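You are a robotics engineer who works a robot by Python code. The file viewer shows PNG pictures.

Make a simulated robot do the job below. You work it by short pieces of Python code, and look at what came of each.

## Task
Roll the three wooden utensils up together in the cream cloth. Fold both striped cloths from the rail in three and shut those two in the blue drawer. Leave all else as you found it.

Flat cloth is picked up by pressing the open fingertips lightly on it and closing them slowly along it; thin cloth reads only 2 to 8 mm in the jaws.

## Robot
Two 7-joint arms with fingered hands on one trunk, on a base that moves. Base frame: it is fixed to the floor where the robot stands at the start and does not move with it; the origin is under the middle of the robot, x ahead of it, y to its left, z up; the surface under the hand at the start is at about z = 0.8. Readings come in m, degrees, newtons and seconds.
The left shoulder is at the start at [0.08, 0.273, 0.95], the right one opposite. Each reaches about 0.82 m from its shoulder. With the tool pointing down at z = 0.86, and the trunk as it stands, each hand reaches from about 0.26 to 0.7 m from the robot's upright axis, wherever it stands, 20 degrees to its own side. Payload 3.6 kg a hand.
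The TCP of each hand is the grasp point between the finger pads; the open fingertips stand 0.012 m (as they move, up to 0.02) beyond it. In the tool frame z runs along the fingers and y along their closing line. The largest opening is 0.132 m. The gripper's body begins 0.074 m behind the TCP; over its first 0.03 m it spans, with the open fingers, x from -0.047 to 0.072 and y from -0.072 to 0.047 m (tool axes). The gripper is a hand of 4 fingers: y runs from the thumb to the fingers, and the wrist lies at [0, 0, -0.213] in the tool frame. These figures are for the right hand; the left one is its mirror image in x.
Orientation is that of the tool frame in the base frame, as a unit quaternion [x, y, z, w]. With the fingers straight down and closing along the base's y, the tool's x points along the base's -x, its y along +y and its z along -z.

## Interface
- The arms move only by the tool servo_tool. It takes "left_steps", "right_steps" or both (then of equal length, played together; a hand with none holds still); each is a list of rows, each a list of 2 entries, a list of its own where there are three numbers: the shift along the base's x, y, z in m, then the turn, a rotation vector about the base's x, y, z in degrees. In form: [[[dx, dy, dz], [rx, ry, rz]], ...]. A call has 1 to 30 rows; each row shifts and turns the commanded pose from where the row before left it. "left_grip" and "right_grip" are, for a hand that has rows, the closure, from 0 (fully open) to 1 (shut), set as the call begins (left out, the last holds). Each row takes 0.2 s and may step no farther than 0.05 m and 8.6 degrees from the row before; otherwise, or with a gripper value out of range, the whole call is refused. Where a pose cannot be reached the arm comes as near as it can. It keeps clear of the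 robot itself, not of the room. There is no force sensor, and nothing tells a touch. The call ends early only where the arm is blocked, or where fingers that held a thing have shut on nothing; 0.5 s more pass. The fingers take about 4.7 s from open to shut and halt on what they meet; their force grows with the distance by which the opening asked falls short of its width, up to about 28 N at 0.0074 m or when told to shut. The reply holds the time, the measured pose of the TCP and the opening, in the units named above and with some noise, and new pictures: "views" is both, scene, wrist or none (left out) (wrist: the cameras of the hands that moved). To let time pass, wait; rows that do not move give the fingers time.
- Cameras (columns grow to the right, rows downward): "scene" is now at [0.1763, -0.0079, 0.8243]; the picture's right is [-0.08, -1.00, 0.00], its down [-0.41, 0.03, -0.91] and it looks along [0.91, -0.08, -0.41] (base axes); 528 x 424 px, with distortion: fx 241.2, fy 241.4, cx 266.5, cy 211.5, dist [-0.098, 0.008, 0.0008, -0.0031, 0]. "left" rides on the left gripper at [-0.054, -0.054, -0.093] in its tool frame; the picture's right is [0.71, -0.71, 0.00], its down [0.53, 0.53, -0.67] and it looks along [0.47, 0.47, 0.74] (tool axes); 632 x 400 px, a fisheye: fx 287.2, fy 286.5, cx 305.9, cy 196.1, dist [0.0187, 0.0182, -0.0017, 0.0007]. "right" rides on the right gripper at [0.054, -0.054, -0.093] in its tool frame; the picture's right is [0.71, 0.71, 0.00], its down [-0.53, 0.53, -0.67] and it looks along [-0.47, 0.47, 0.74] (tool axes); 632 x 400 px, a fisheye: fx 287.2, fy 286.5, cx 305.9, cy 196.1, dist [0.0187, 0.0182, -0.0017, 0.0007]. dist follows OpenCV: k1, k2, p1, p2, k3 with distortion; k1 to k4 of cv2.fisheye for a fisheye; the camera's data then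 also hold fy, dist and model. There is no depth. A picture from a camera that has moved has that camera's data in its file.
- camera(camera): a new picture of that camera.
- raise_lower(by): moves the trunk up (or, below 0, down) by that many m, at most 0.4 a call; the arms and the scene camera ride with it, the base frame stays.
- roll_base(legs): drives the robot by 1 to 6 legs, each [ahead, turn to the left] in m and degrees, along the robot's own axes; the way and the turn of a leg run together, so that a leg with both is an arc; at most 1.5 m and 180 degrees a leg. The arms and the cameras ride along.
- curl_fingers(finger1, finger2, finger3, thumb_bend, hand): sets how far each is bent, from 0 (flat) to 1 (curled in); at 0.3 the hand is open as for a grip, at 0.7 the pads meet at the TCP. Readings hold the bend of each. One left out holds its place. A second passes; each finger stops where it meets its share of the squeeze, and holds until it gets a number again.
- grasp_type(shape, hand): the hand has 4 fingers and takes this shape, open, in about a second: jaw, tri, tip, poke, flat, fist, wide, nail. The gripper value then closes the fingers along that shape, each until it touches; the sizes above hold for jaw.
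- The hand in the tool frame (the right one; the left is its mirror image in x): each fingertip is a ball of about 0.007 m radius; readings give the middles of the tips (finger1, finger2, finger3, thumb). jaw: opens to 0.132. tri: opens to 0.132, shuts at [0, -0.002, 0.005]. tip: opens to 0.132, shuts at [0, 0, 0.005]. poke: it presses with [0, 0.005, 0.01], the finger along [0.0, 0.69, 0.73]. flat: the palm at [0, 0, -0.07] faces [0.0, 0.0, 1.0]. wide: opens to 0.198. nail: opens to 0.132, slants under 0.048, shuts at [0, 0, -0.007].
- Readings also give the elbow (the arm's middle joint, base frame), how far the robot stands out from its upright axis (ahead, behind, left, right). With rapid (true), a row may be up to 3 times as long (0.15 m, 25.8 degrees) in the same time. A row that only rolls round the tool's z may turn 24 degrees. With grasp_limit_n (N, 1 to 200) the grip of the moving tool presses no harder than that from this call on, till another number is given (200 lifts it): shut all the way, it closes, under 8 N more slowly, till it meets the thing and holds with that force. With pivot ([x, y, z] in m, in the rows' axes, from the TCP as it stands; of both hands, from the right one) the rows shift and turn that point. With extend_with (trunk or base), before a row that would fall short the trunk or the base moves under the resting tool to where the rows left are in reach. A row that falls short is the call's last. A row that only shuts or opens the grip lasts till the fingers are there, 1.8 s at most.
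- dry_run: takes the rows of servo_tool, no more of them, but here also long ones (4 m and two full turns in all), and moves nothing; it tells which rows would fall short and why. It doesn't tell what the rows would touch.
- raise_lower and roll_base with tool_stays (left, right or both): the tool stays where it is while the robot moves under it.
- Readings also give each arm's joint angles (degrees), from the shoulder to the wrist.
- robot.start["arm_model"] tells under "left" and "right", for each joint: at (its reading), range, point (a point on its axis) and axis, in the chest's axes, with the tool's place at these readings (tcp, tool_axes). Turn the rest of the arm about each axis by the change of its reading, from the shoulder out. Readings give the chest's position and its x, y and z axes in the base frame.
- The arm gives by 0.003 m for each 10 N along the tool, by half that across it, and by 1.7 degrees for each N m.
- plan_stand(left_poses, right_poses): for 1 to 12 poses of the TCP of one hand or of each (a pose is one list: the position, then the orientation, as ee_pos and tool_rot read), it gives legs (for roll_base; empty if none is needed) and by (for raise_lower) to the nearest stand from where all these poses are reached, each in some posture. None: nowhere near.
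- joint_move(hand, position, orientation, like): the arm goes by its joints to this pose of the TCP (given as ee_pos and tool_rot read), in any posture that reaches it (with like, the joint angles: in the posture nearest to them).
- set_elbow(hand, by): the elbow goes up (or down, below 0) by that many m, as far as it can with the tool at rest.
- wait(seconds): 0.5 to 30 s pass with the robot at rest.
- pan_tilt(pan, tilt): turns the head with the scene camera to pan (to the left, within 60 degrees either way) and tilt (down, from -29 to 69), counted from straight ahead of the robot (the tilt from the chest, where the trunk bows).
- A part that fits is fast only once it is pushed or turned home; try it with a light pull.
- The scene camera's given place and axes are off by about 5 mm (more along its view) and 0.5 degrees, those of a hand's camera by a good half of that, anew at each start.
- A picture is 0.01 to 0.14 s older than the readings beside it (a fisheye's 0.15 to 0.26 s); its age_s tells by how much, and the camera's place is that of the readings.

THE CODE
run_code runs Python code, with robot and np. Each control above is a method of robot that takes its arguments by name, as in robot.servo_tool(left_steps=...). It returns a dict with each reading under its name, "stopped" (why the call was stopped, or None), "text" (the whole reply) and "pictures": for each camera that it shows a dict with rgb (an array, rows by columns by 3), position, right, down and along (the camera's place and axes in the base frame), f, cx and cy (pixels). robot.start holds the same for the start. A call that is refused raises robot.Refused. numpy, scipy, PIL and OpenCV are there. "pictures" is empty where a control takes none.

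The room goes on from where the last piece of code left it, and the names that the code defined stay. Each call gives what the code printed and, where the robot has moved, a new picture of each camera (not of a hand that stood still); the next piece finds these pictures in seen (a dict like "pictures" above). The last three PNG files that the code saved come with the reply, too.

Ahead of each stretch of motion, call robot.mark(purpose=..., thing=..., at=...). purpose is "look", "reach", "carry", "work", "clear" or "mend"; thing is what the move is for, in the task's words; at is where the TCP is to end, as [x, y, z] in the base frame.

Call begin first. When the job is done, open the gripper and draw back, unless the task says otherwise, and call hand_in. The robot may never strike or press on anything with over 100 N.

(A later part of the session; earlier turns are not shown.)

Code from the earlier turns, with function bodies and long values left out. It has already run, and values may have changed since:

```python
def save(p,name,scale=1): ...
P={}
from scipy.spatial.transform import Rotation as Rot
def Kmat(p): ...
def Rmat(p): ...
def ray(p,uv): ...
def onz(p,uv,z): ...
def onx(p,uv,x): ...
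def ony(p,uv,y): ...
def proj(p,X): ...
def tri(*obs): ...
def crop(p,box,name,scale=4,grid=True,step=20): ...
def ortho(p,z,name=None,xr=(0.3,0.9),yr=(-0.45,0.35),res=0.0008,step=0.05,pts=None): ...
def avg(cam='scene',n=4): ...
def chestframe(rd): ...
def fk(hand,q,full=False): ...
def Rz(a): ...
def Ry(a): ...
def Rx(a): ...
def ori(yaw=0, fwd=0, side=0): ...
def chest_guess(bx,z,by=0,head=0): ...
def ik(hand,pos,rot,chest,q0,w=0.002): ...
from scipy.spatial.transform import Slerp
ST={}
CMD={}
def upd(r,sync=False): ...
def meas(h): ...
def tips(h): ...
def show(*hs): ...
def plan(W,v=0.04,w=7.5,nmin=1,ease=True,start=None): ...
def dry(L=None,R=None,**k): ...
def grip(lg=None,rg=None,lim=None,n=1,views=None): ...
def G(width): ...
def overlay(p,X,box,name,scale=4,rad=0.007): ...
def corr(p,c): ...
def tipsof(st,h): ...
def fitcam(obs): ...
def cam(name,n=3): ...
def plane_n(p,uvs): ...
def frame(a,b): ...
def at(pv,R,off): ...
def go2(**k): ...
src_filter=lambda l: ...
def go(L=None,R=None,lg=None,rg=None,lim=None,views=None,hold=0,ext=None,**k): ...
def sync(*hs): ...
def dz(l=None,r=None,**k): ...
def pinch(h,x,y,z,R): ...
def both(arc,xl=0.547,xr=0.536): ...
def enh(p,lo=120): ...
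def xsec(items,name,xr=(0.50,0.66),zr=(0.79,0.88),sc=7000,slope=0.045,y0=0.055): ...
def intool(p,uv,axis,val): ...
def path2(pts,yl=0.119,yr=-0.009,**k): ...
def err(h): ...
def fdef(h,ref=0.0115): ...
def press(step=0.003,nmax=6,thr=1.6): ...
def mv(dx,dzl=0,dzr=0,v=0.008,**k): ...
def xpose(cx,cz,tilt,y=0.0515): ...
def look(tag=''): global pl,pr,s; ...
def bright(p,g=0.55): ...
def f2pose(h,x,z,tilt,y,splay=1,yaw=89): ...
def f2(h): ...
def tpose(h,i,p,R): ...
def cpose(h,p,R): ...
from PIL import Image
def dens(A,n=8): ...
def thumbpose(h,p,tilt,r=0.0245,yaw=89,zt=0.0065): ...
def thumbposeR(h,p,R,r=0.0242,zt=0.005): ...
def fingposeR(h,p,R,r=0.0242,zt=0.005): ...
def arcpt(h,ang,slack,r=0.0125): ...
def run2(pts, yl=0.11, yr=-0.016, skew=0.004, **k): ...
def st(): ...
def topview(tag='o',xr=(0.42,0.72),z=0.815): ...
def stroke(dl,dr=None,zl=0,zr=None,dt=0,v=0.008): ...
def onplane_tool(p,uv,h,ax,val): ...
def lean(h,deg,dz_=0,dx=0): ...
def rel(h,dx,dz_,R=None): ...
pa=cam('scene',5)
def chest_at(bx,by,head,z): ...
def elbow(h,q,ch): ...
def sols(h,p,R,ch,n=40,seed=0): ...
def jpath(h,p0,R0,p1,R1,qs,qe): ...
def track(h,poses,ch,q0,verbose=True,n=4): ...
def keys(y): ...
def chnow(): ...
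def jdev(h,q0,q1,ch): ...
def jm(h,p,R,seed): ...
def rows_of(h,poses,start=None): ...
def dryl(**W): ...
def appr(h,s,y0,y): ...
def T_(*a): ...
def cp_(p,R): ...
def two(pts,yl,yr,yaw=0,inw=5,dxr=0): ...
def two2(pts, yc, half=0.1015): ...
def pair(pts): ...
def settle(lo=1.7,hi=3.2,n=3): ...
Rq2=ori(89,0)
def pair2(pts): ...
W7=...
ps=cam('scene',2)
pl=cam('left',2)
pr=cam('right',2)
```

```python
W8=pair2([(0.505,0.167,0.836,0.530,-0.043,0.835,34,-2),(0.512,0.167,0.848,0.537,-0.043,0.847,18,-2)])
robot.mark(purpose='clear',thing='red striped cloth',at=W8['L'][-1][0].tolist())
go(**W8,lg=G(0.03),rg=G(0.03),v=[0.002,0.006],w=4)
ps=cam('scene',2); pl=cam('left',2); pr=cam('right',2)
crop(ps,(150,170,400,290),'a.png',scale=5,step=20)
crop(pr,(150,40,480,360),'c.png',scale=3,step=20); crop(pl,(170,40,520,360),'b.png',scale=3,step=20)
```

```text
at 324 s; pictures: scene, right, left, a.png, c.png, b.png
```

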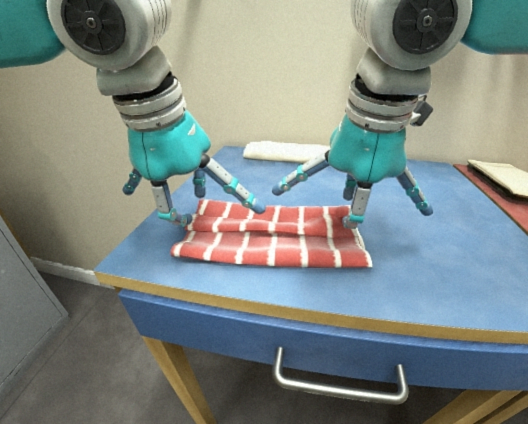

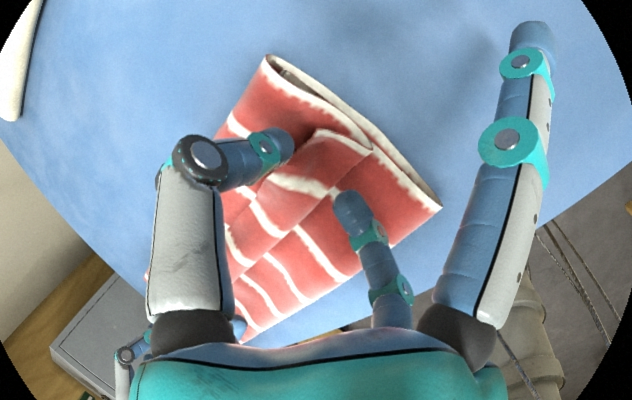

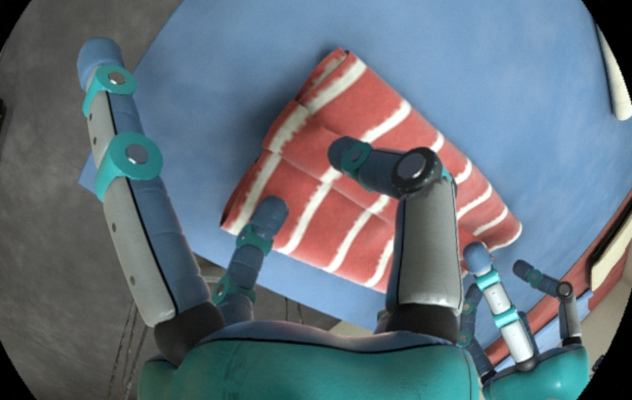

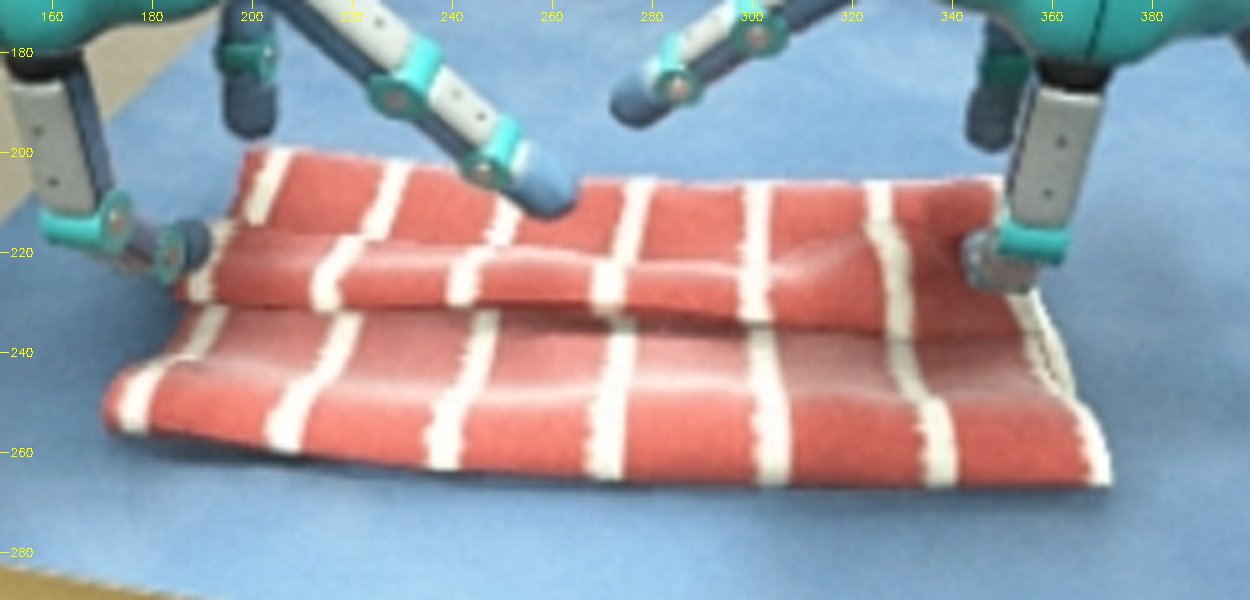

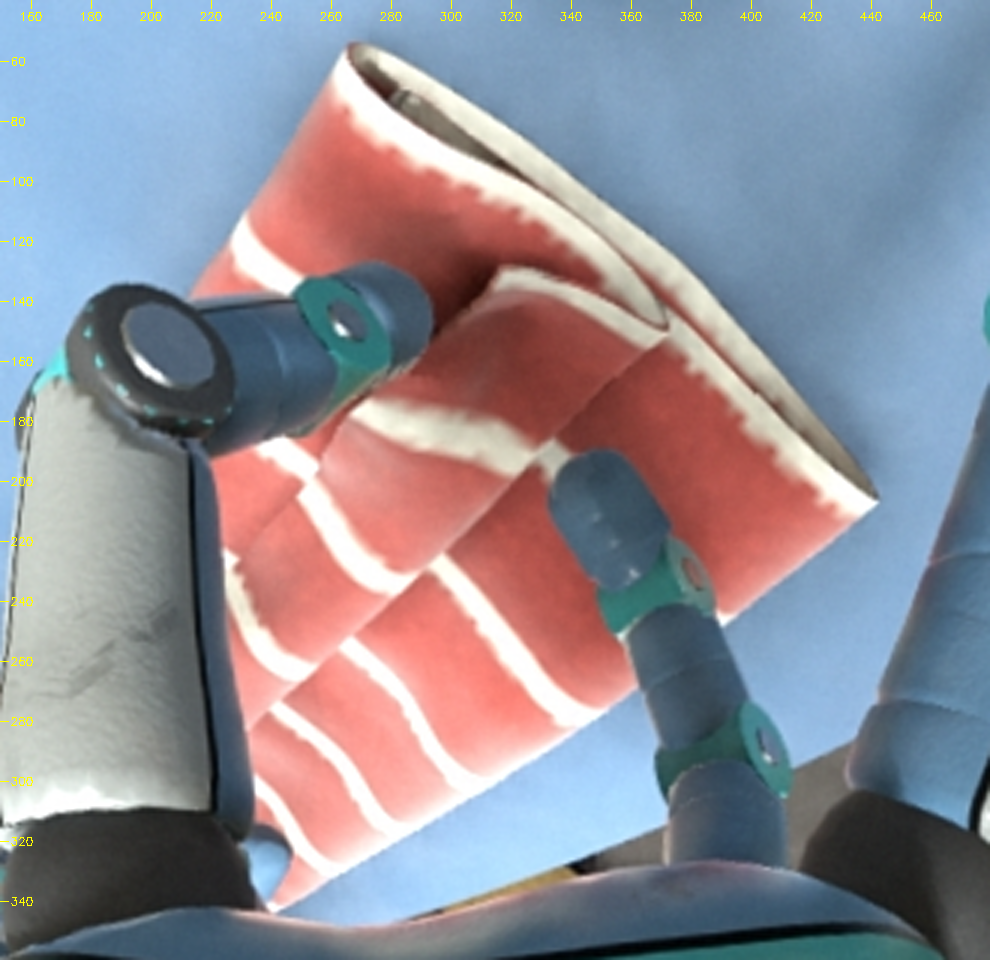

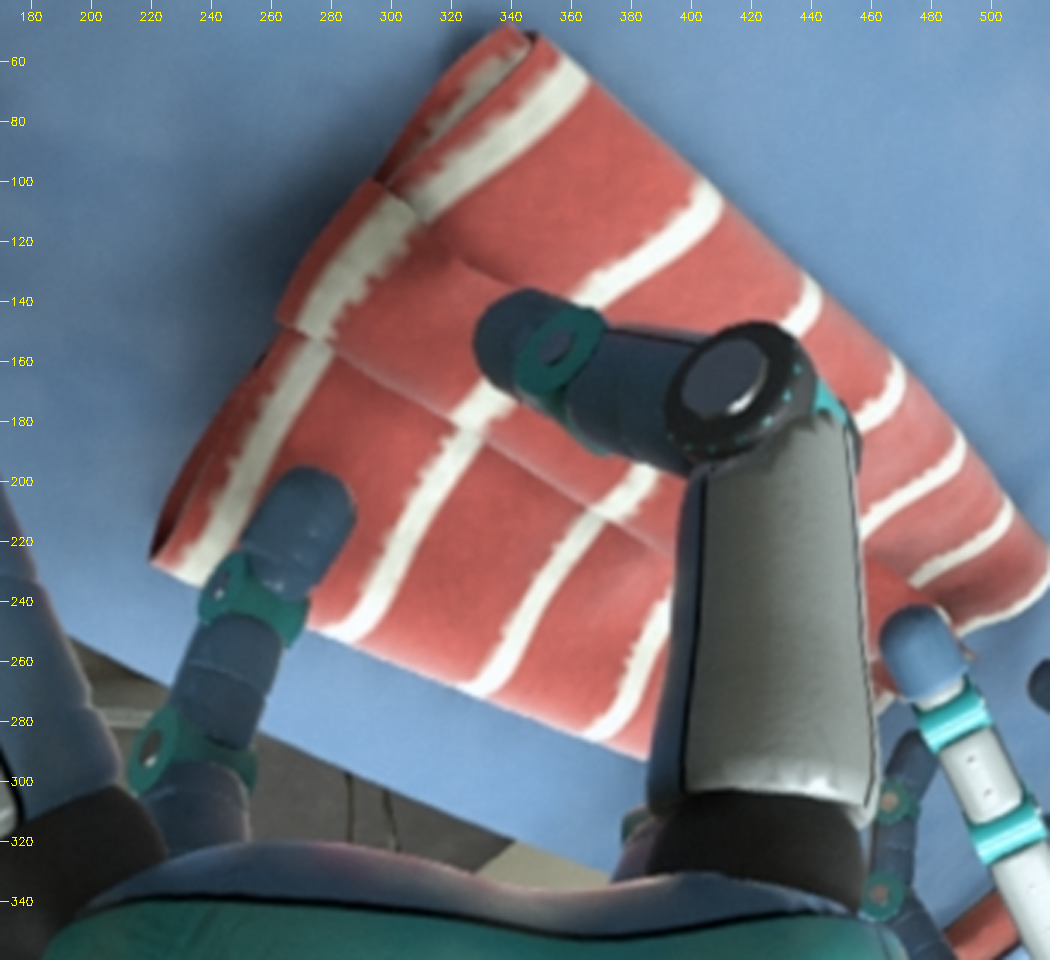

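```python
def thumbs(pts,r=0.022):
    L=[thumbposeR('left',(a,b,c),ori(89+ro,t),r=r) for a,b,d,e,c,t,ro in pts]; R=[thumbposeR('right',(d,e,c),ori(89+ro,t),r=r) for a,b,d,e,c,t,ro in pts]
    return dict(L=L,R=R)
W9=thumbs([(0.556,0.163,0.579,-0.034,0.840,-18,-2),(0.553,0.163,0.576,-0.034,0.8175,-22,-2),(0.515,0.159,0.536,-0.038,0.8175,-22,-2),(0.485,0.156,0.505,-0.041,0.8205,-22,-2),(0.452,0.153,0.472,-0.044,0.833,-20,-2)])
print(dry(**W9)['text'][:50])
robot.mark(purpose='work',thing='red striped cloth (smooth the fold)',at=W9['L'][-1][0].tolist())
go(**W9,v=[0.016,0.01,0.01,0.01,0.012],w=7)
ps=cam('scene',2); pl=cam('left',2); pr=cam('right',2)
crop(ps,(150,170,400,300),'a.png',scale=5,step=20)
```

```text
rows 10 every row is in reach
left fingertips at the last pose, as now bent (base frame): [[0.442, 0.25, 0.853], [0.412, 0.156, 0.849], [0.431, 0.063, 0.854], [0.453, 0.153, 0.834]]
right fingertips at the last pose, as now bent (base frame): [[0.453, -0.138, 0.852], [0.432, -0.041, 0.845], [0.462, 0.054, 0.849], [0.472, -0.043, 0.83]]
every row is in reach
left fingertips at the last
at 328 s; pictures: scene, right, left, a.png
```

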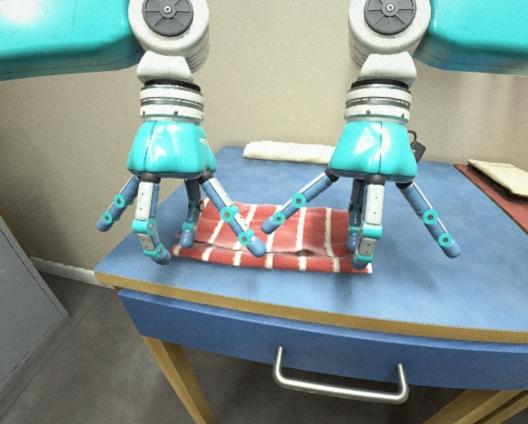

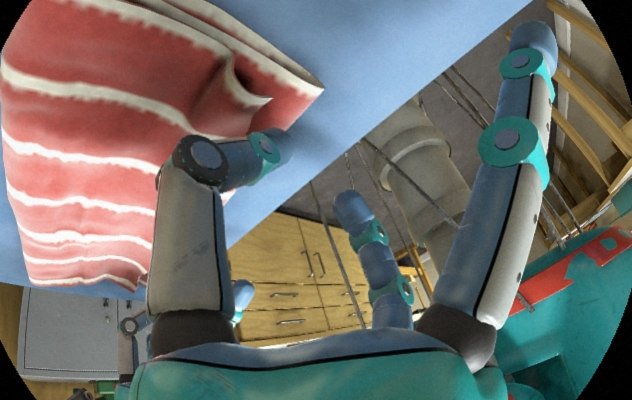

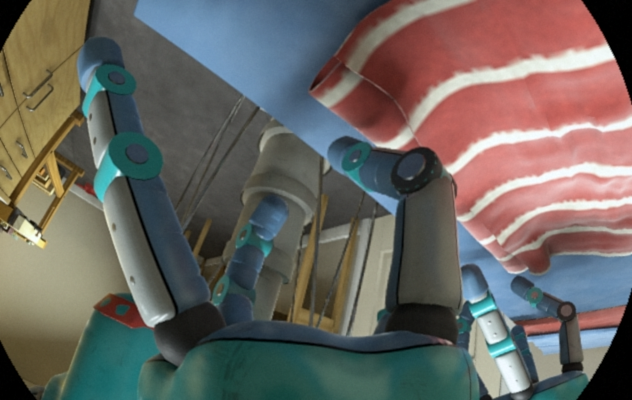

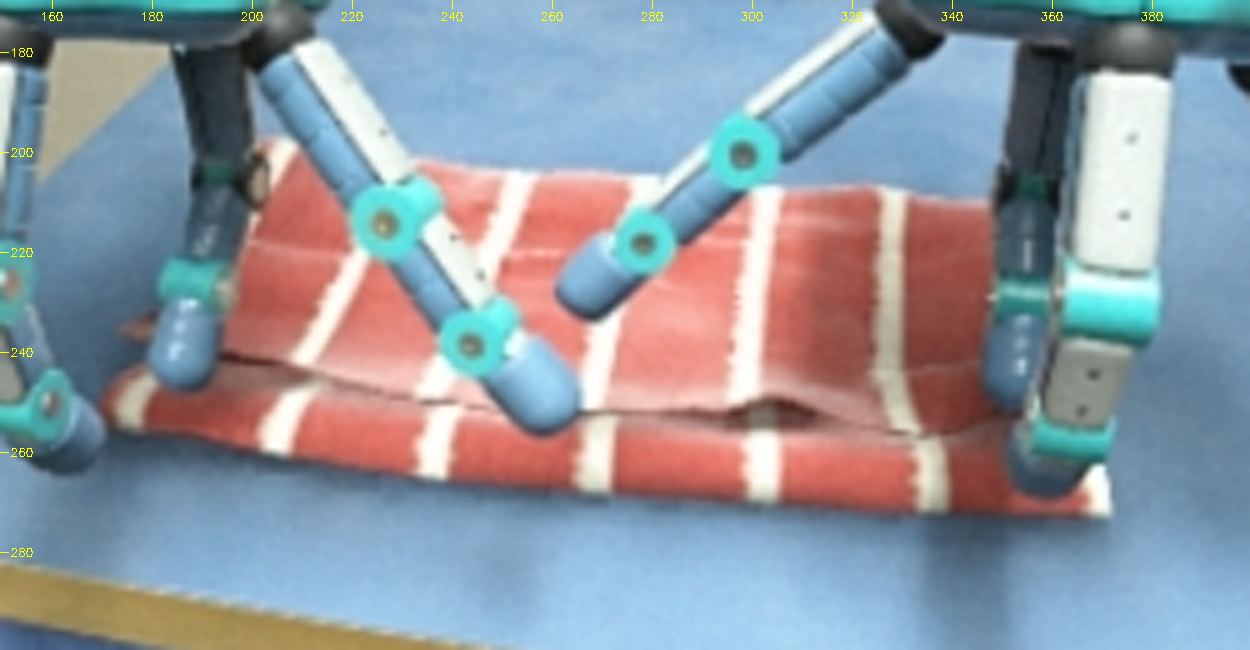

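```python
print('beige',[onz(pa,uv,0.81).round(3).tolist() for uv in[(415,324),(473,361),(455,320)]],'red table corner',[onz(pa,uv,0.80).round(3).tolist() for uv in[(401.5,329.5),(528,420)]],'blue edge',[onz(pa,uv,0.8015).round(3).tolist() for uv in[(398,330),(520,423)]])
def keys2(y,y2): return [([0.735,y,1.11],ori(89,120)),([0.79,y,1.148],ori(89,120)),([0.645,y,1.27],ori(89,116)),([0.58,y,1.57],ori(89,112)),([0.68,y2,1.19],ori(89,64)),([0.54,y2,1.04],ori(89,30)),([0.43,y2,0.93],ori(89,4)),([0.54,y2,0.83],ori(89,-26)),([0.655,y2,0.815],ori(89,0)),([0.57,y2,0.88],ori(89,20)),([0.51,y2,0.83],ori(89,37)),([0.56,y2,0.83],ori(89,-22))]
for bx,hd in((0.12,-14),(0.12,-18)):
    ch=chest_at(bx,-0.01,hd,1.126); print(bx,hd)
    track('left',keys2(-0.087,-0.103),ch,[70,15,-60,80,-50,-80,-70]); track('right',keys2(-0.297,-0.317),ch,[60,30,-50,85,-60,-50,-70])
```

```text
beige [[0.891, -0.418, 0.81], [0.705, -0.42, 0.81], [0.89, -0.542, 0.81]] red table corner [[0.888, -0.378, 0.8], [0.559, -0.384, 0.8]] blue edge [[0.884, -0.365, 0.802], [0.557, -0.366, 0.802]]
0.12 -14
   l [ 0.735 -0.087  1.11 ] [ 68.  20. -68.  85. -54. -89. -91.] 0.0 0.0 [0.52 0.2  1.01]
   l [ 0.79  -0.087  1.148] [ 73.  21. -64.  76. -49. -81. -87.] 0.0 0.0 [0.53 0.19 1.04]
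   l [ 0.645 -0.087  1.27 ] [  81.   21.  -56.  108.  -38. -102. -118.] 0.0 0.0 [0.54 0.18 1.09]
   l [ 0.58  -0.087  1.57 ] [ 119.   16.  -32.   81.  -13.  -99. -139.] 0.0 0.0 [0.48 0.11 1.3 ]
   l [ 0.68  -0.103  1.19 ] [  77.   -6.  -18.   93.  -25. -114. -145.] 0.0 0.0 [0.48 0.07 1.05]
   l [ 0.54  -0.103  1.04 ] [  41.  -22.  -27.  114.  -33. -114. -148.] 0.0441 18.8 [0.35 0.07 0.91]
   l [ 0.43  -0.103  0.93 ] [  11.  -22.  -42.  123.  -23. -114. -136.] 0.0585 25.4 [0.24 0.11 0.85]
   l [ 0.54  -0.103  0.83 ] [  63.    6.  -40.   62.   69. -111. -110.] 0.0 0.0 [0.49 0.15 0.99]
   l [ 0.655 -0.103  0.815] [  69.    9.  -48.   55.   54.  -95. -118.] 0.0 0.0 [0.5  0.14 1.02]
   l [ 0.57  -0.103  0.88 ] [  65.   14.  -54.   96.   41. -110.  -91.] 0.0 0.0 [0.5  0.17 1.  ]
   l [ 0.51  -0.103  0.83 ] [  60.   10.  -72.  107.   21. -113.  -77.] 0.0 0.0 [0.48 0.17 0.96]
   l [ 0.56  -0.103  0.83 ] [  64.    6.  -40.   60.   66. -110. -112.] 0.0 0.0 [0.49 0.14 0.99]
   r [ 0.735 -0.297  1.11 ] [ 56.  35. -53.  88. -66. -46. -64.] 0.0 0.0 [ 0.32 -0.47  0.99]
   r [ 0.79  -0.297  1.148] [ 65.  30. -52.  74. -66. -41. -59.] 0.0 0.0 [ 0.35 -0.44  1.03]
   r [ 0.645 -0.297  1.27 ] [ 70.  54. -49. 119. -22. -59. -91.] 0.0 0.0 [ 0.3  -0.53  1.1 ]
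   r [ 0.58  -0.297  1.57 ] [ 111.   60.  -42.   97.   32.  -61. -120.] 0.0 0.0 [ 0.28 -0.49  1.3 ]
   r [ 0.68  -0.317  1.19 ] [  89.   59.  -55.  105.   51.  -67. -121.] 0.0 0.0 [ 0.3  -0.52  1.2 ]
   r [ 0.54  -0.317  1.04 ] [  83.   66.  -58.  122.   76.  -83. -118.] 0.0 0.0 [ 0.27 -0.55  1.18]
   r [ 0.43  -0.317  0.93 ] [  74.   66.  -65.  128.   87.  -87. -116.] 0.0 0.0 [ 0.26 -0.56  1.15]
   r [ 0.54  -0.317  0.83 ] [  76.   32.  -75.   61.   96. -102. -149.] 0.0 0.0 [ 0.37 -0.43  1.08]
   r [ 0.655 -0.317  0.815] [  78.   28.  -74.   51.   84.  -80. -154.] 0.0 0.0 [ 0.39 -0.41  1.08]
   r [ 0.57  -0.317  0.88 ] [  73.   55.  -71.  108.   67.  -73. -123.] 0.0 0.0 [ 0.3  -0.53  1.11]
   r [ 0.51  -0.317  0.83 ] [  56.   61.  -73.  128.   30.  -68. -104.] 0.0 0.0 [ 0.24 -0.56  1.06]
   r [ 0.56  -0.317  0.83 ] [  75.   31.  -70.   59.   91. -102. -150.] 0.0 0.0 [ 0.38 -0.43  1.07]
0.12 -18
   l [ 0.735 -0.087  1.11 ] [ 65.  25. -67.  91. -54. -92. -93.] 0.0 0.0 [0.54 0.2  1.01]
   l [ 0.79  -0.087  1.148] [ 70.  26. -63.  82. -49. -83. -90.] 0.0 0.0 [0.55 0.2  1.04]
   l [ 0.645 -0.087  1.27 ] [  80.   25.  -56.  112.  -39. -105. -120.] 0.0 0.0 [0.55 0.17 1.09]
   l [ 0.58  -0.087  1.57 ] [ 118.   20.  -32.   84.  -14. -102. -141.] 0.0 0.0 [0.49 0.1  1.3 ]
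   l [ 0.68  -0.103  1.19 ] [  74.   -9.  -12.   97.  -34. -114. -152.] 0.0 0.0 [0.47 0.04 1.03]
   l [ 0.54  -0.103  1.04 ] [  37.  -22.  -27.  118.  -38. -114. -151.] 0.0447 19.5 [0.34 0.06 0.9 ]
   l [ 0.43  -0.103  0.93 ] [   7.  -22.  -42.  127.  -28. -114. -138.] 0.0586 25.7 [0.23 0.11 0.85]
   l [ 0.54  -0.103  0.83 ] [  58.   10.  -36.   69.   68. -114. -106.] 0.0 0.0 [0.5  0.15 0.97]
   l [ 0.655 -0.103  0.815] [  64.   14.  -44.   64.   52.  -99. -115.] 0.0 0.0 [0.52 0.15 1.  ]
   l [ 0.57  -0.103  0.88 ] [  61.   16.  -51.  101.   39. -114.  -90.] 0.0 0.0 [0.52 0.17 0.98]
   l [ 0.51  -0.103  0.83 ] [  63.   14.  -75.  110.   26. -114.  -69.] 0.0 0.0 [0.51 0.16 0.98]
   l [ 0.56  -0.103  0.83 ] [  63.   14.  -44.   68.   73. -108. -107.] 0.0 0.0 [0.52 0.16 0.99]
   r [ 0.735 -0.297  1.11 ] [ 60.  30. -55.  82. -68. -44. -60.] 0.0 0.0 [ 0.31 -0.45  1.  ]
   r [ 0.79  -0.297  1.148] [ 69.  24. -54.  66. -70. -39. -53.] 0.0 0.0 [ 0.34 -0.42  1.03]
   r [ 0.645 -0.297  1.27 ] [ 73.  49. -53. 114. -23. -57. -89.] 0.0 0.0 [ 0.29 -0.52  1.11]
   r [ 0.58  -0.297  1.57 ] [ 114.   56.  -46.   94.   32.  -57. -118.] 0.0 0.0 [ 0.26 -0.49  1.31]
   r [ 0.68  -0.317  1.19 ] [  93.   54.  -60.  100.   52.  -63. -122.] 0.0 0.0 [ 0.29 -0.51  1.21]
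   r [ 0.54  -0.317  1.04 ] [  88.   61.  -64.  117.   76.  -79. -120.] 0.0 0.0 [ 0.26 -0.54  1.19]
   r [ 0.43  -0.317  0.93 ] [  80.   62.  -70.  124.   88.  -85. -118.] 0.0 0.0 [ 0.25 -0.55  1.16]
   r [ 0.54  -0.317  0.83 ] [  80.   25.  -79.   52.   98. -102. -154.] 0.0 0.0 [ 0.37 -0.41  1.08]
   r [ 0.655 -0.317  0.815] [  82.   19.  -78.   39.   88.  -79. -161.] 0.0 0.0 [ 0.38 -0.38  1.09]
   r [ 0.57  -0.317  0.88 ] [  78.   50.  -76.  103.   69.  -70. -124.] 0.0 0.0 [ 0.29 -0.52  1.12]
   r [ 0.51  -0.317  0.83 ] [  62.   57.  -78.  124.   32.  -65. -104.] 0.0 0.0 [ 0.23 -0.56  1.07]
   r [ 0.56  -0.317  0.83 ] [  80.   23.  -74.   49.   92. -101. -156.] 0.0 0.0 [ 0.37 -0.4   1.08]
at 328 s; pictures: none, as the robot has not moved
```

```python
p=cam('scene'); Image.fromarray(p['rgb']).resize((1056,848),Image.BICUBIC).save('s.png')
```

```text
at 328 s; pictures: s.png
```

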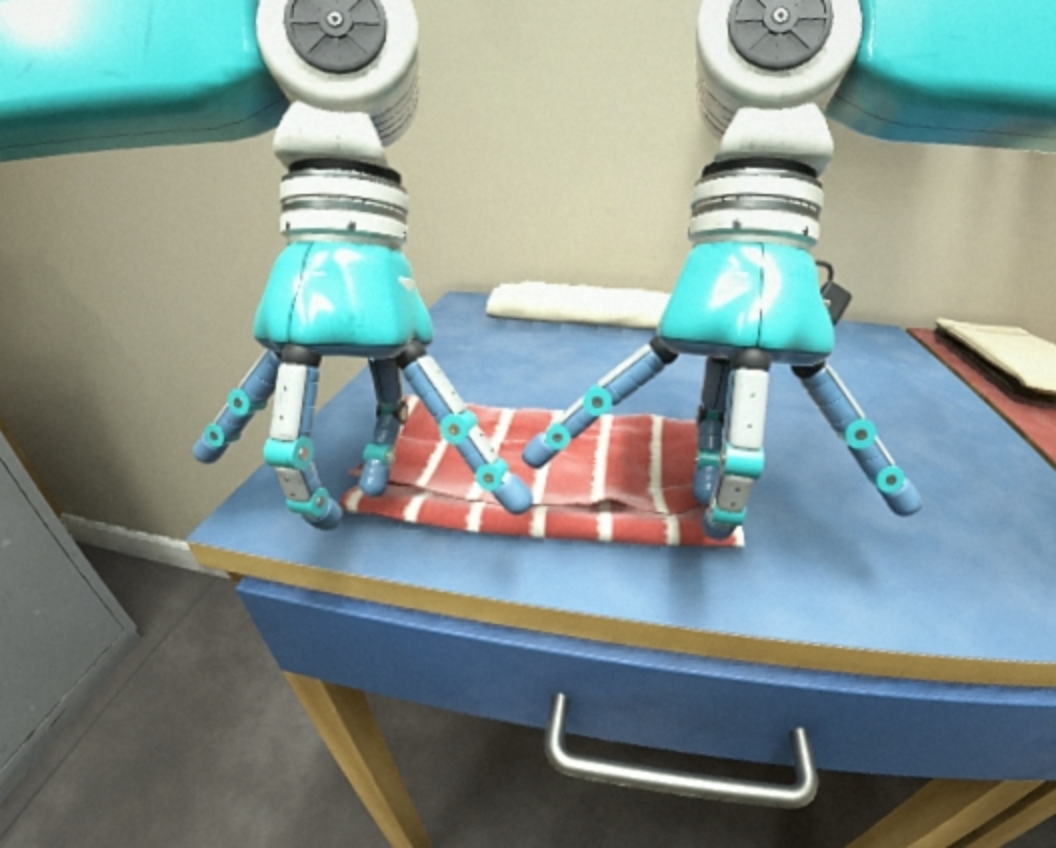

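```python
show()
def emul(poses,B):
    b=np.array(ST['robot x, y, heading']); Rr=Rz(b[2]-B[2])
    return [(Rr.apply(np.array(p)-[B[0],B[1],0])+[b[0],b[1],0],Rr*R) for p,R in poses]
def greenseq(h,lean=0):
    s=1 if h=='left' else -1
    yr_=-0.191+s*0.1025; yl_=-0.207+s*0.1045
    def O(t,iw=0,ln=0,ro=0): return Rz(-s*iw)*ori(89+ro,t)*Ry(ln)
    K=[([0.52,(0.06-0.1)/2+s*0.11-0.05,0.97],O(40)),([0.735,yr_,1.108],O(120,5)),([0.79,yr_,1.148],O(120,5)),([0.645,yr_,1.27],O(116,5)),([0.58,yr_,1.57],O(113,5)),
       ([0.63,yl_,1.42],O(98,5)),([0.692,yl_,1.185],O(64,5)),([0.54,yl_,1.04],O(34,3)),([0.425,yl_,0.925],O(4)),([0.54,yl_,0.83],O(-26)),([0.66,yl_,0.87],O(-8)),([0.68,yl_,0.815],O(0)),([0.60,yl_,0.88],O(20)),([0.52,yl_,0.83],O(37)),([0.56,yl_,0.83],O(-22)),([0.46,yl_,0.83],O(-22))]
    return K
for B in [(0.084,-0.006,-10),(0.084,-0.006,-15),(0.115,-0.008,-12),(0.115,-0.008,-17),(0.09,-0.125,-5)]:
    print(B)
    try: print(dryl(left=emul(greenseq('left'),B),right=emul(greenseq('right'),B)))
    except Exception as e: print('ERR',e)
```

```text
left pos [0.4338 0.1544 0.8462] err mm [0.7 0.2 1. ] deg [ 0.3  0.3 -0. ] w 0.0325 tip bend [0.05, 0.61, 0.08, 0.6] 
   q [70.5, 37.4, -70.2, 99.4, 95.0, -95.5, -113.7] elbow [0.3752, 0.4109, 1.0649] 
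   tips(tool) [[-0.0961, 0.0003, -0.0091], [-0.0001, 0.0227, 0.0045], [0.0923, -0.0005, -0.006], [0.0006, -0.0218, 0.0052]]
right pos [ 0.4546 -0.0424  0.842 ] err mm [1.5 0.4 0.8] deg [ 0.1  0.1 -0.1] w 0.0305 tip bend [0.05, 0.61, 0.05, 0.61] 
   q [73.8, 32.7, -73.7, 95.7, 97.2, -88.5, -95.4] elbow [0.461, -0.324, 1.071] 
   tips(tool) [[0.0967, 0.0003, -0.0087], [0.0003, 0.0219, 0.0053], [-0.0958, -0.0006, -0.0102], [0.0002, -0.0217, 0.0039]]
t 327.9 stopped None chest [0.0923, -0.0036, 1.126] base [0.0841, -0.0058, 5.3]
(0.084, -0.006, -10)
left hand would fall short: row 11, 12 (row 11: the arm would meet the robot's body; short by 0.099 m and 14.0 degrees; the last pose is in reach with the trunk moved by 0.05 m; with extend_with the robot looks for a place from which the rows are in reach)
right hand would fall short: row 11, 12 (row 11: joint 7 at its end (1 is at the shoulder); short by 0.012 m and 1.0 degrees; another posture of the arm reaches the last pose; with extend_with the robot looks for a place from which the rows are in reach)
(0.084, -0.006, -15)
left hand would fall short: row 11, 12 (row 11: the arm is stretched; short by 0.009 m and 1.0 degrees; another posture of the arm reaches the last pose; with extend_with the robot looks for a place from which the rows are in reach)
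right hand would fall short: row 11, 12 (row 11: joint 7 at its end (1 is at the shoulder); short by 0.075 m and 10.0 degrees; another posture of the arm reaches the last pose; with extend_with the robot looks for a place from which the rows are in reach)
(0.115, -0.008, -12)
every row is in reach
(0.115, -0.008, -17)
right hand would fall short: row 11, 12 (row 11: joint 7 at its end (1 is at the shoulder); short by 0.021 m and 3.0 degrees; another posture of the arm reaches the last pose; with extend_with the robot looks for a place from which the rows are in reach)
(0.09, -0.125, -5)
every row is in reach
at 328 s; pictures: scene
```

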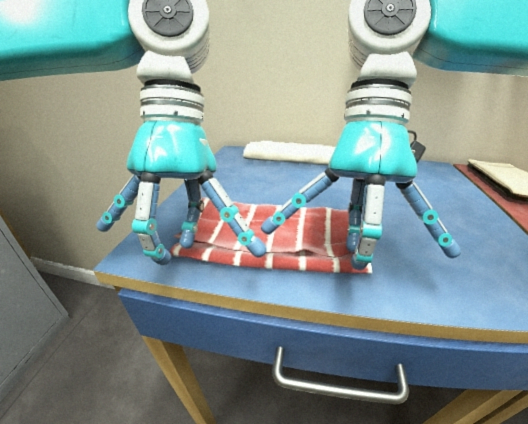

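```python
def greenseq(h,far=0.68,ro=0,yc=-0.207,near=0.425):
    s=1 if h=='left' else -1
    yr_=-0.191+s*0.1025; yl_=yc+s*0.1045
    def O(t,iw=0,ln=0,ro=0): return Rz(-s*iw)*ori(89+ro,t)*Ry(ln)
    K=[([0.54,(0.06-0.1)/2+s*0.11-0.05,0.97],O(40)),([0.735,yr_,1.108],O(120,5)),([0.80,yr_,1.148],O(120,5)),([0.645,yr_,1.27],O(116,5)),([0.58,yr_,1.57],O(113,5)),
       ([0.63,yl_,1.42],O(98,5)),([0.692,yl_,1.185],O(64,5)),([0.54,yl_,1.04],O(34,3)),([near,yl_,0.925],O(4)),([0.54,yl_,0.826],O(-26)),([far-0.02,yl_,0.87],O(-8,ro=ro)),([far,yl_,0.812],O(0,ro=ro)),([0.60,yl_,0.88],O(20,ro=ro)),([0.52,yl_,0.83],O(37,ro=ro)),([0.56,yl_,0.83],O(-22,ro=ro)),([0.46,yl_,0.83],O(-22,ro=ro))]
    return K
for B in [(0.12,-0.008,-12),(0.12,-0.008,-14),(0.12,-0.008,-10),(0.13,-0.008,-13)]:
  for k in [dict(far=0.68,ro=-4),dict(far=0.70,ro=-4),dict(far=0.68,ro=-4,yc=-0.225),dict(far=0.68,ro=-4,near=0.40)]:
    try: print(B,k,dryl(left=emul(greenseq('left',**k),B),right=emul(greenseq('right',**k),B)).replace('; with extend_with the robot looks for a place from which the rows are in reach',''))
    except Exception as e: print('ERR',e)
```

```text
(0.12, -0.008, -12) {'far': 0.68, 'ro': -4} every row is in reach
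(0.12, -0.008, -12) {'far': 0.7, 'ro': -4} left hand would fall short: row 11, 12 (row 11: the arm is stretched; short by 0.01 m and 1.0 degrees; the last pose is in reach with the trunk moved by -0.15 m)
(0.12, -0.008, -12) {'far': 0.68, 'ro': -4, 'yc': -0.225} left hand would fall short: row 12 (row 12: the arm would meet the robot's body; short by 0.01 m and 1.0 degrees; the last pose is in reach with the trunk moved by -0.15 m)
(0.12, -0.008, -12) {'far': 0.68, 'ro': -4, 'near': 0.4} every row is in reach
(0.12, -0.008, -14) {'far': 0.68, 'ro': -4} every row is in reach
(0.12, -0.008, -14) {'far': 0.7, 'ro': -4} right hand would fall short: row 11, 12 (row 11: joint 7 at its end (1 is at the shoulder); short by 0.018 m and 2.0 degrees; another posture of the arm reaches the last pose)
(0.12, -0.008, -14) {'far': 0.68, 'ro': -4, 'yc': -0.225} every row is in reach
(0.12, -0.008, -14) {'far': 0.68, 'ro': -4, 'near': 0.4} every row is in reach
(0.12, -0.008, -10) {'far': 0.68, 'ro': -4} every row is in reach
(0.12, -0.008, -10) {'far': 0.7, 'ro': -4} left hand would fall short: row 11, 12 (row 11: the arm would meet the robot's body; short by 0.04 m and 5.0 degrees; the last pose is in reach with the trunk moved by -0.15 m)
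(0.12, -0.008, -10) {'far': 0.68, 'ro': -4, 'yc': -0.225} left hand would fall short: row 11, 12 (row 11: the arm would meet the robot's body; short by 0.04 m and 6.0 degrees; the last pose is in reach with the trunk moved by -0.2 m)
(0.12, -0.008, -10) {'far': 0.68, 'ro': -4, 'near': 0.4} every row is in reach
(0.13, -0.008, -13) {'far': 0.68, 'ro': -4} every row is in reach
(0.13, -0.008, -13) {'far': 0.7, 'ro': -4} every row is in reach
(0.13, -0.008, -13) {'far': 0.68, 'ro': -4, 'yc': -0.225} every row is in reach
(0.13, -0.008, -13) {'far': 0.68, 'ro': -4, 'near': 0.4} every row is in reach
at 328 s; pictures: scene
```

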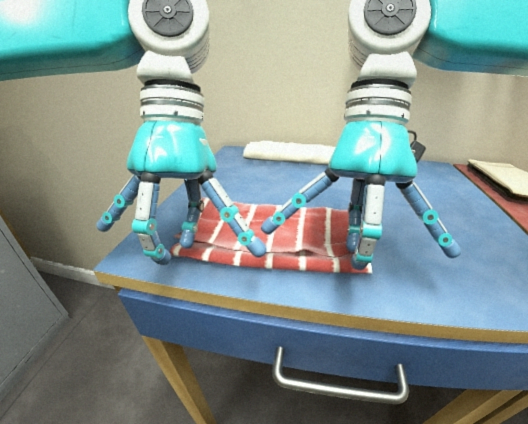

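```python
print(onz(p,[(67,317),(30,258),(0,385)],0))
print({k:v for k,v in ST.items() if not k.startswith(('left','right'))})
print(list(P.keys()))
def legs_end(b,legs):
    x,y,h=b
    for s,a in legs:
        h0=np.radians(h); da=np.radians(a)
        if abs(da)<1e-6: x+=s*np.cos(h0); y+=s*np.sin(h0)
        else: x+=s/da*(np.sin(h0+da)-np.sin(h0)); y+=-s/da*(np.cos(h0+da)-np.cos(h0))
        h+=a; print(round(x,3),round(y,3),round(h,1))
    return x,y,h
legs=[[-0.21,17],[0,-52],[0.235,26]]
B=legs_end(ST['robot x, y, heading'],legs)
for k in [dict(far=0.68,ro=-4),dict(far=0.72,ro=-4),dict(far=0.70,ro=-4,yc=-0.235),dict(far=0.68,ro=4,near=0.40)]:
    print(k,dryl(left=emul(greenseq('left',**k),B),right=emul(greenseq('right',**k),B)).replace('; with extend_with the robot looks for a place from which the rows are in reach',''))
```

```text
[[0.7015 1.0824 0.    ]
 [0.996  1.6985 0.    ]
 [0.3467 1.124  0.    ]]
{'stopped': None, 'time_s': 327.9, 'trunk travel left (down, up)': [-0.403, 0.273], 'robot x, y, heading': [0.0841, -0.0058, 5.3], 'stands out': [0.5, 0.26, 0.44, 0.41], 'chest position': [0.0923, -0.0036, 1.126], 'chest axes': [[0.9941, 0.1015, -0.0378], [-0.1016, 0.9948, -0.0001], [0.0376, 0.0039, 0.9993]], 'head pan, tilt': [3.9, 32.9]}
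['r0', 'c0', 'l0', 'c1', 'R1', 'L1', 'r1', 'c2', 'R0', 'L0', 's0', 'c3', 'R2', 'L2', 'R3', 'c4', 'L3', 'rail_a', 'rail_b', 'L_red', 'R_red', 'S_red']
-0.119 -0.056 22.3
-0.119 -0.056 -29.7
0.104 -0.123 -3.7
{'far': 0.68, 'ro': -4} every row is in reach
{'far': 0.72, 'ro': -4} left hand would fall short: row 11, 12 (row 11: the arm is stretched; short by 0.035 m and 4.0 degrees; another posture of the arm reaches the last pose)
{'far': 0.7, 'ro': -4, 'yc': -0.235} left hand would fall short: row 11, 12 (row 11: the arm is stretched; short by 0.026 m and 3.0 degrees; another posture of the arm reaches the last pose)
{'far': 0.68, 'ro': 4, 'near': 0.4} every row is in reach
at 328 s; pictures: scene
```

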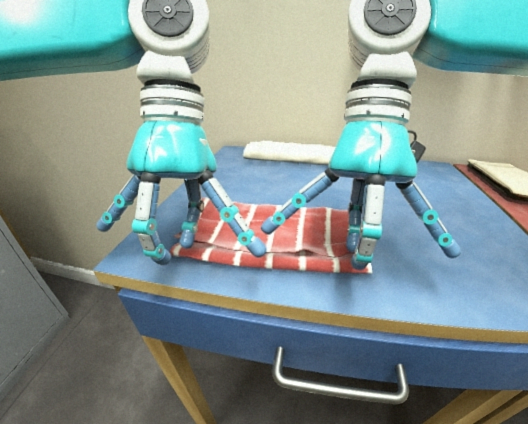

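```python
legs=[[0.042,-17.8]]
B=legs_end(ST['robot x, y, heading'],legs)
yl,yr=-0.086,-0.2965
preL=(np.array([0.72,yl,1.10]),Rz(-5)*ori(89,120)); preR=(np.array([0.72,yr,1.10]),Rz(5)*ori(89,120))
eL=emul([preL],B)[0]; eR=emul([preR],B)[0]
print(eL[0],eR[0])
def mid(h,e,f,z):
    p0,R0=CMD[h]; sl=Slerp([0,1],Rot.concatenate([R0,e[1]])); q=p0*(1-f)+e[0]*f; q[2]=z; return (q,sl(f))
Lp=[(CMD['left'][0]+[0.004,0.004,0.035],CMD['left'][1]),mid('left',eL,0.3,0.955),mid('left',eL,0.65,1.03),eL]
Rp=[(CMD['right'][0]+[0.004,-0.004,0.035],CMD['right'][1]),mid('right',eR,0.3,0.955),mid('right',eR,0.65,1.03),eR]
print(dryl(left=Lp,right=Rp))
for h,PP in(('left',Lp),('right',Rp)): track(h,PP,chnow(),ST[h+'_joint angles'])
```

```text
0.126 -0.008 -12.5
[0.6735 0.102  1.1   ] [ 0.7379 -0.0985  1.1   ]
every row is in reach
   l [0.437 0.158 0.88 ] [  73.   39.  -68.  101.   98.  -98. -113.] 0.0 0.0 [0.38 0.42 1.08]
   l [0.505 0.138 0.955] [ 83.  41. -69. 119.  68. -95. -94.] 0.0 0.0 [0.39 0.41 1.14]
   l [0.589 0.12  1.03 ] [  90.   35.  -84.  121.   20. -103.  -79.] 0.0 0.0 [0.4  0.37 1.16]
   l [0.674 0.102 1.1  ] [  93.   21. -104.   89.  -23. -106.  -64.] 0.0 0.0 [0.42 0.3  1.14]
   r [ 0.457 -0.047  0.876] [ 76.  35. -71.  97. 100. -91. -95.] 0.0 0.0 [ 0.46 -0.33  1.09]
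   r [ 0.539 -0.06   0.955] [ 83.  47. -70. 119.  70. -84. -86.] 0.0 0.0 [ 0.46 -0.38  1.15]
   r [ 0.638 -0.079  1.03 ] [ 76.  55. -75. 127.  12. -75. -80.] 0.0 0.0 [ 0.43 -0.43  1.13]
   r [ 0.738 -0.098  1.1  ] [ 68.  49. -79.  95. -59. -62. -49.] 0.0 0.0 [ 0.43 -0.41  1.07]
at 328 s; pictures: scene
```

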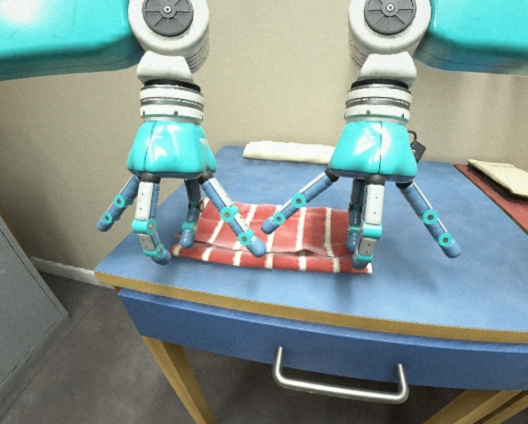

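```python
robot.mark(purpose='reach',thing='green striped cloth on the rail',at=[0.72,-0.19,1.10])
go(L=Lp,R=Rp,lg=G(0.044),rg=G(0.044),v=0.04,w=8)
show()
r=upd(robot.roll_base(legs=legs),sync=True); print(r['text'][:300])
r=upd(robot.pan_tilt(pan=-3,tilt=10))
show()
S=cam('scene'); Lc=cam('left'); Rc=cam('right'); P['g_S']=S; P['g_L0']=Lc; P['g_R0']=Rc
Image.fromarray(S['rgb']).resize((1056,848),Image.BICUBIC).save('s.png')
```

```text
left pos [0.6747 0.1028 1.101 ] err mm [1.2 0.8 1. ] deg [0.1 0.1 0.1] w 0.0451 tip bend [0.05, 0.57, 0.08, 0.56] 
   q [92.9, 21.5, -103.6, 89.0, -23.0, -105.8, -64.6] elbow [0.4159, 0.2998, 1.142] 
   tips(tool) [[-0.0961, 0.0003, -0.0091], [0.0003, 0.0293, 0.0047], [0.0923, -0.0005, -0.006], [-0.0006, -0.0281, 0.0052]]
right pos [ 0.7389 -0.0979  1.1004] err mm [1.  0.6 0.4] deg [ 0.1  0.2 -0.1] w 0.0442 tip bend [0.05, 0.57, 0.05, 0.56] 
   q [67.0, 48.7, -76.8, 95.5, -59.1, -60.9, -49.8] elbow [0.432, -0.4139, 1.07] 
   tips(tool) [[0.0967, 0.0003, -0.0087], [0.0002, 0.0283, 0.0042], [-0.0958, -0.0006, -0.0102], [0.0, -0.0287, 0.0046]]
t 333.3 stopped None chest [0.0922, -0.0037, 1.1259] base [0.0841, -0.0058, 5.3]
time_s: 335.3
left_ee_pos: [0.7235, -0.0689, 1.1012]
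left_tool_rot: [0.335, -0.372, 0.631, -0.593]
left_grip_width: 0.0451
left_shape: tip
left_bend: [0.05, 0.57, 0.08, 0.56]
left_fingertips: [[-0.0961, 0.0003, -0.0091], [0.0003, 0.0293, 0.0047], [0.0923, -0.0005, -0.006], [-0.0006, -0.0281, 0.0052]
left pos [ 0.7237 -0.0681  1.101 ] err mm [ 0.2  0.8 -0.2] deg [0. 0. 0.] w 0.0451 tip bend [0.05, 0.57, 0.08, 0.56] 
   q [93.7, 21.4, -104.5, 89.1, -22.0, -106.1, -63.8] elbow [0.5362, 0.1961, 1.1449] 
   tips(tool) [[-0.0961, 0.0003, -0.0091], [0.0003, 0.0293, 0.0047], [0.0923, -0.0005, -0.006], [-0.0006, -0.0281, 0.0052]]
right pos [ 0.7242 -0.2776  1.1005] err mm [0.1 0.9 0.2] deg [ 0.  -0.1  0. ] w 0.0442 tip bend [0.05, 0.57, 0.05, 0.56] 
   q [67.1, 48.6, -76.7, 95.6, -59.0, -61.0, -50.1] elbow [0.337, -0.4871, 1.0699] 
   tips(tool) [[0.0967, 0.0003, -0.0087], [0.0002, 0.0283, 0.0042], [-0.0958, -0.0006, -0.0102], [0.0, -0.0287, 0.0046]]
t 336.6 stopped None chest [0.1359, 0.0059, 1.1251] base [0.125, 0.0081, -11.9]
at 337 s; pictures: scene, right, left, s.png
```

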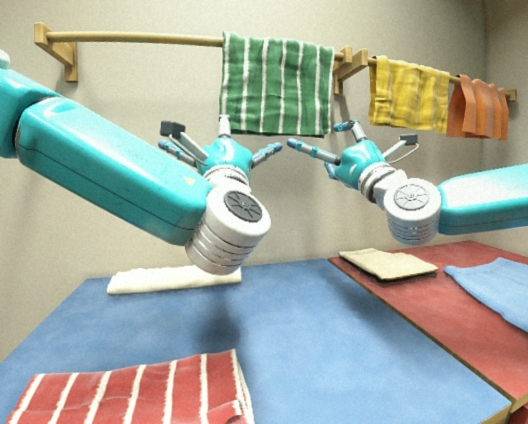

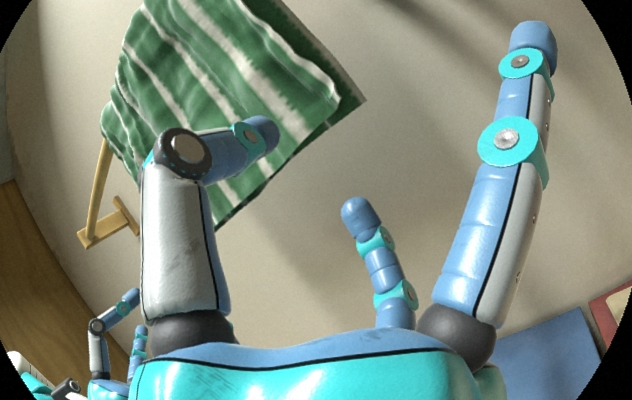

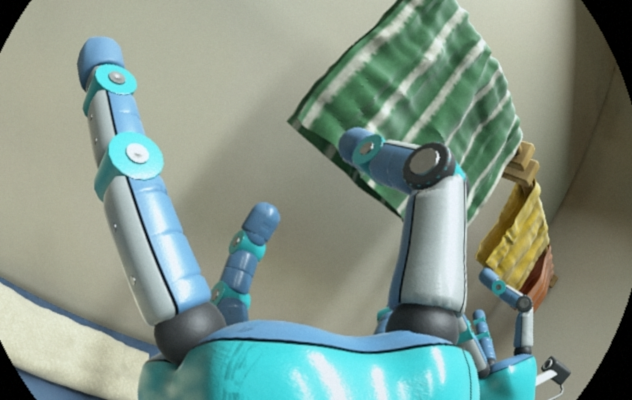

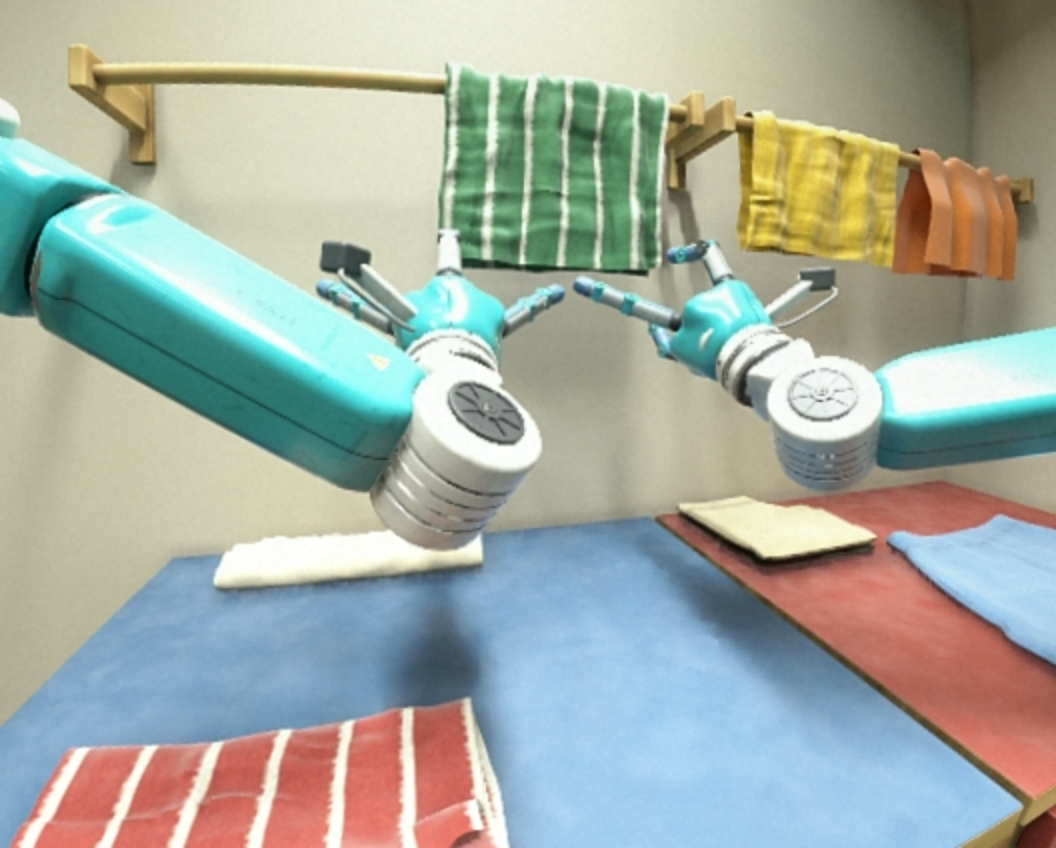

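```python
crop(Rc,(190,40,390,250),'a.png',5,step=10)
crop(Lc,(270,60,430,240),'b.png',5,step=10)
crop(S,(205,100,345,150),'c.png',8,step=10)
```

```text
at 337 s; pictures: a.png, b.png, c.png
```

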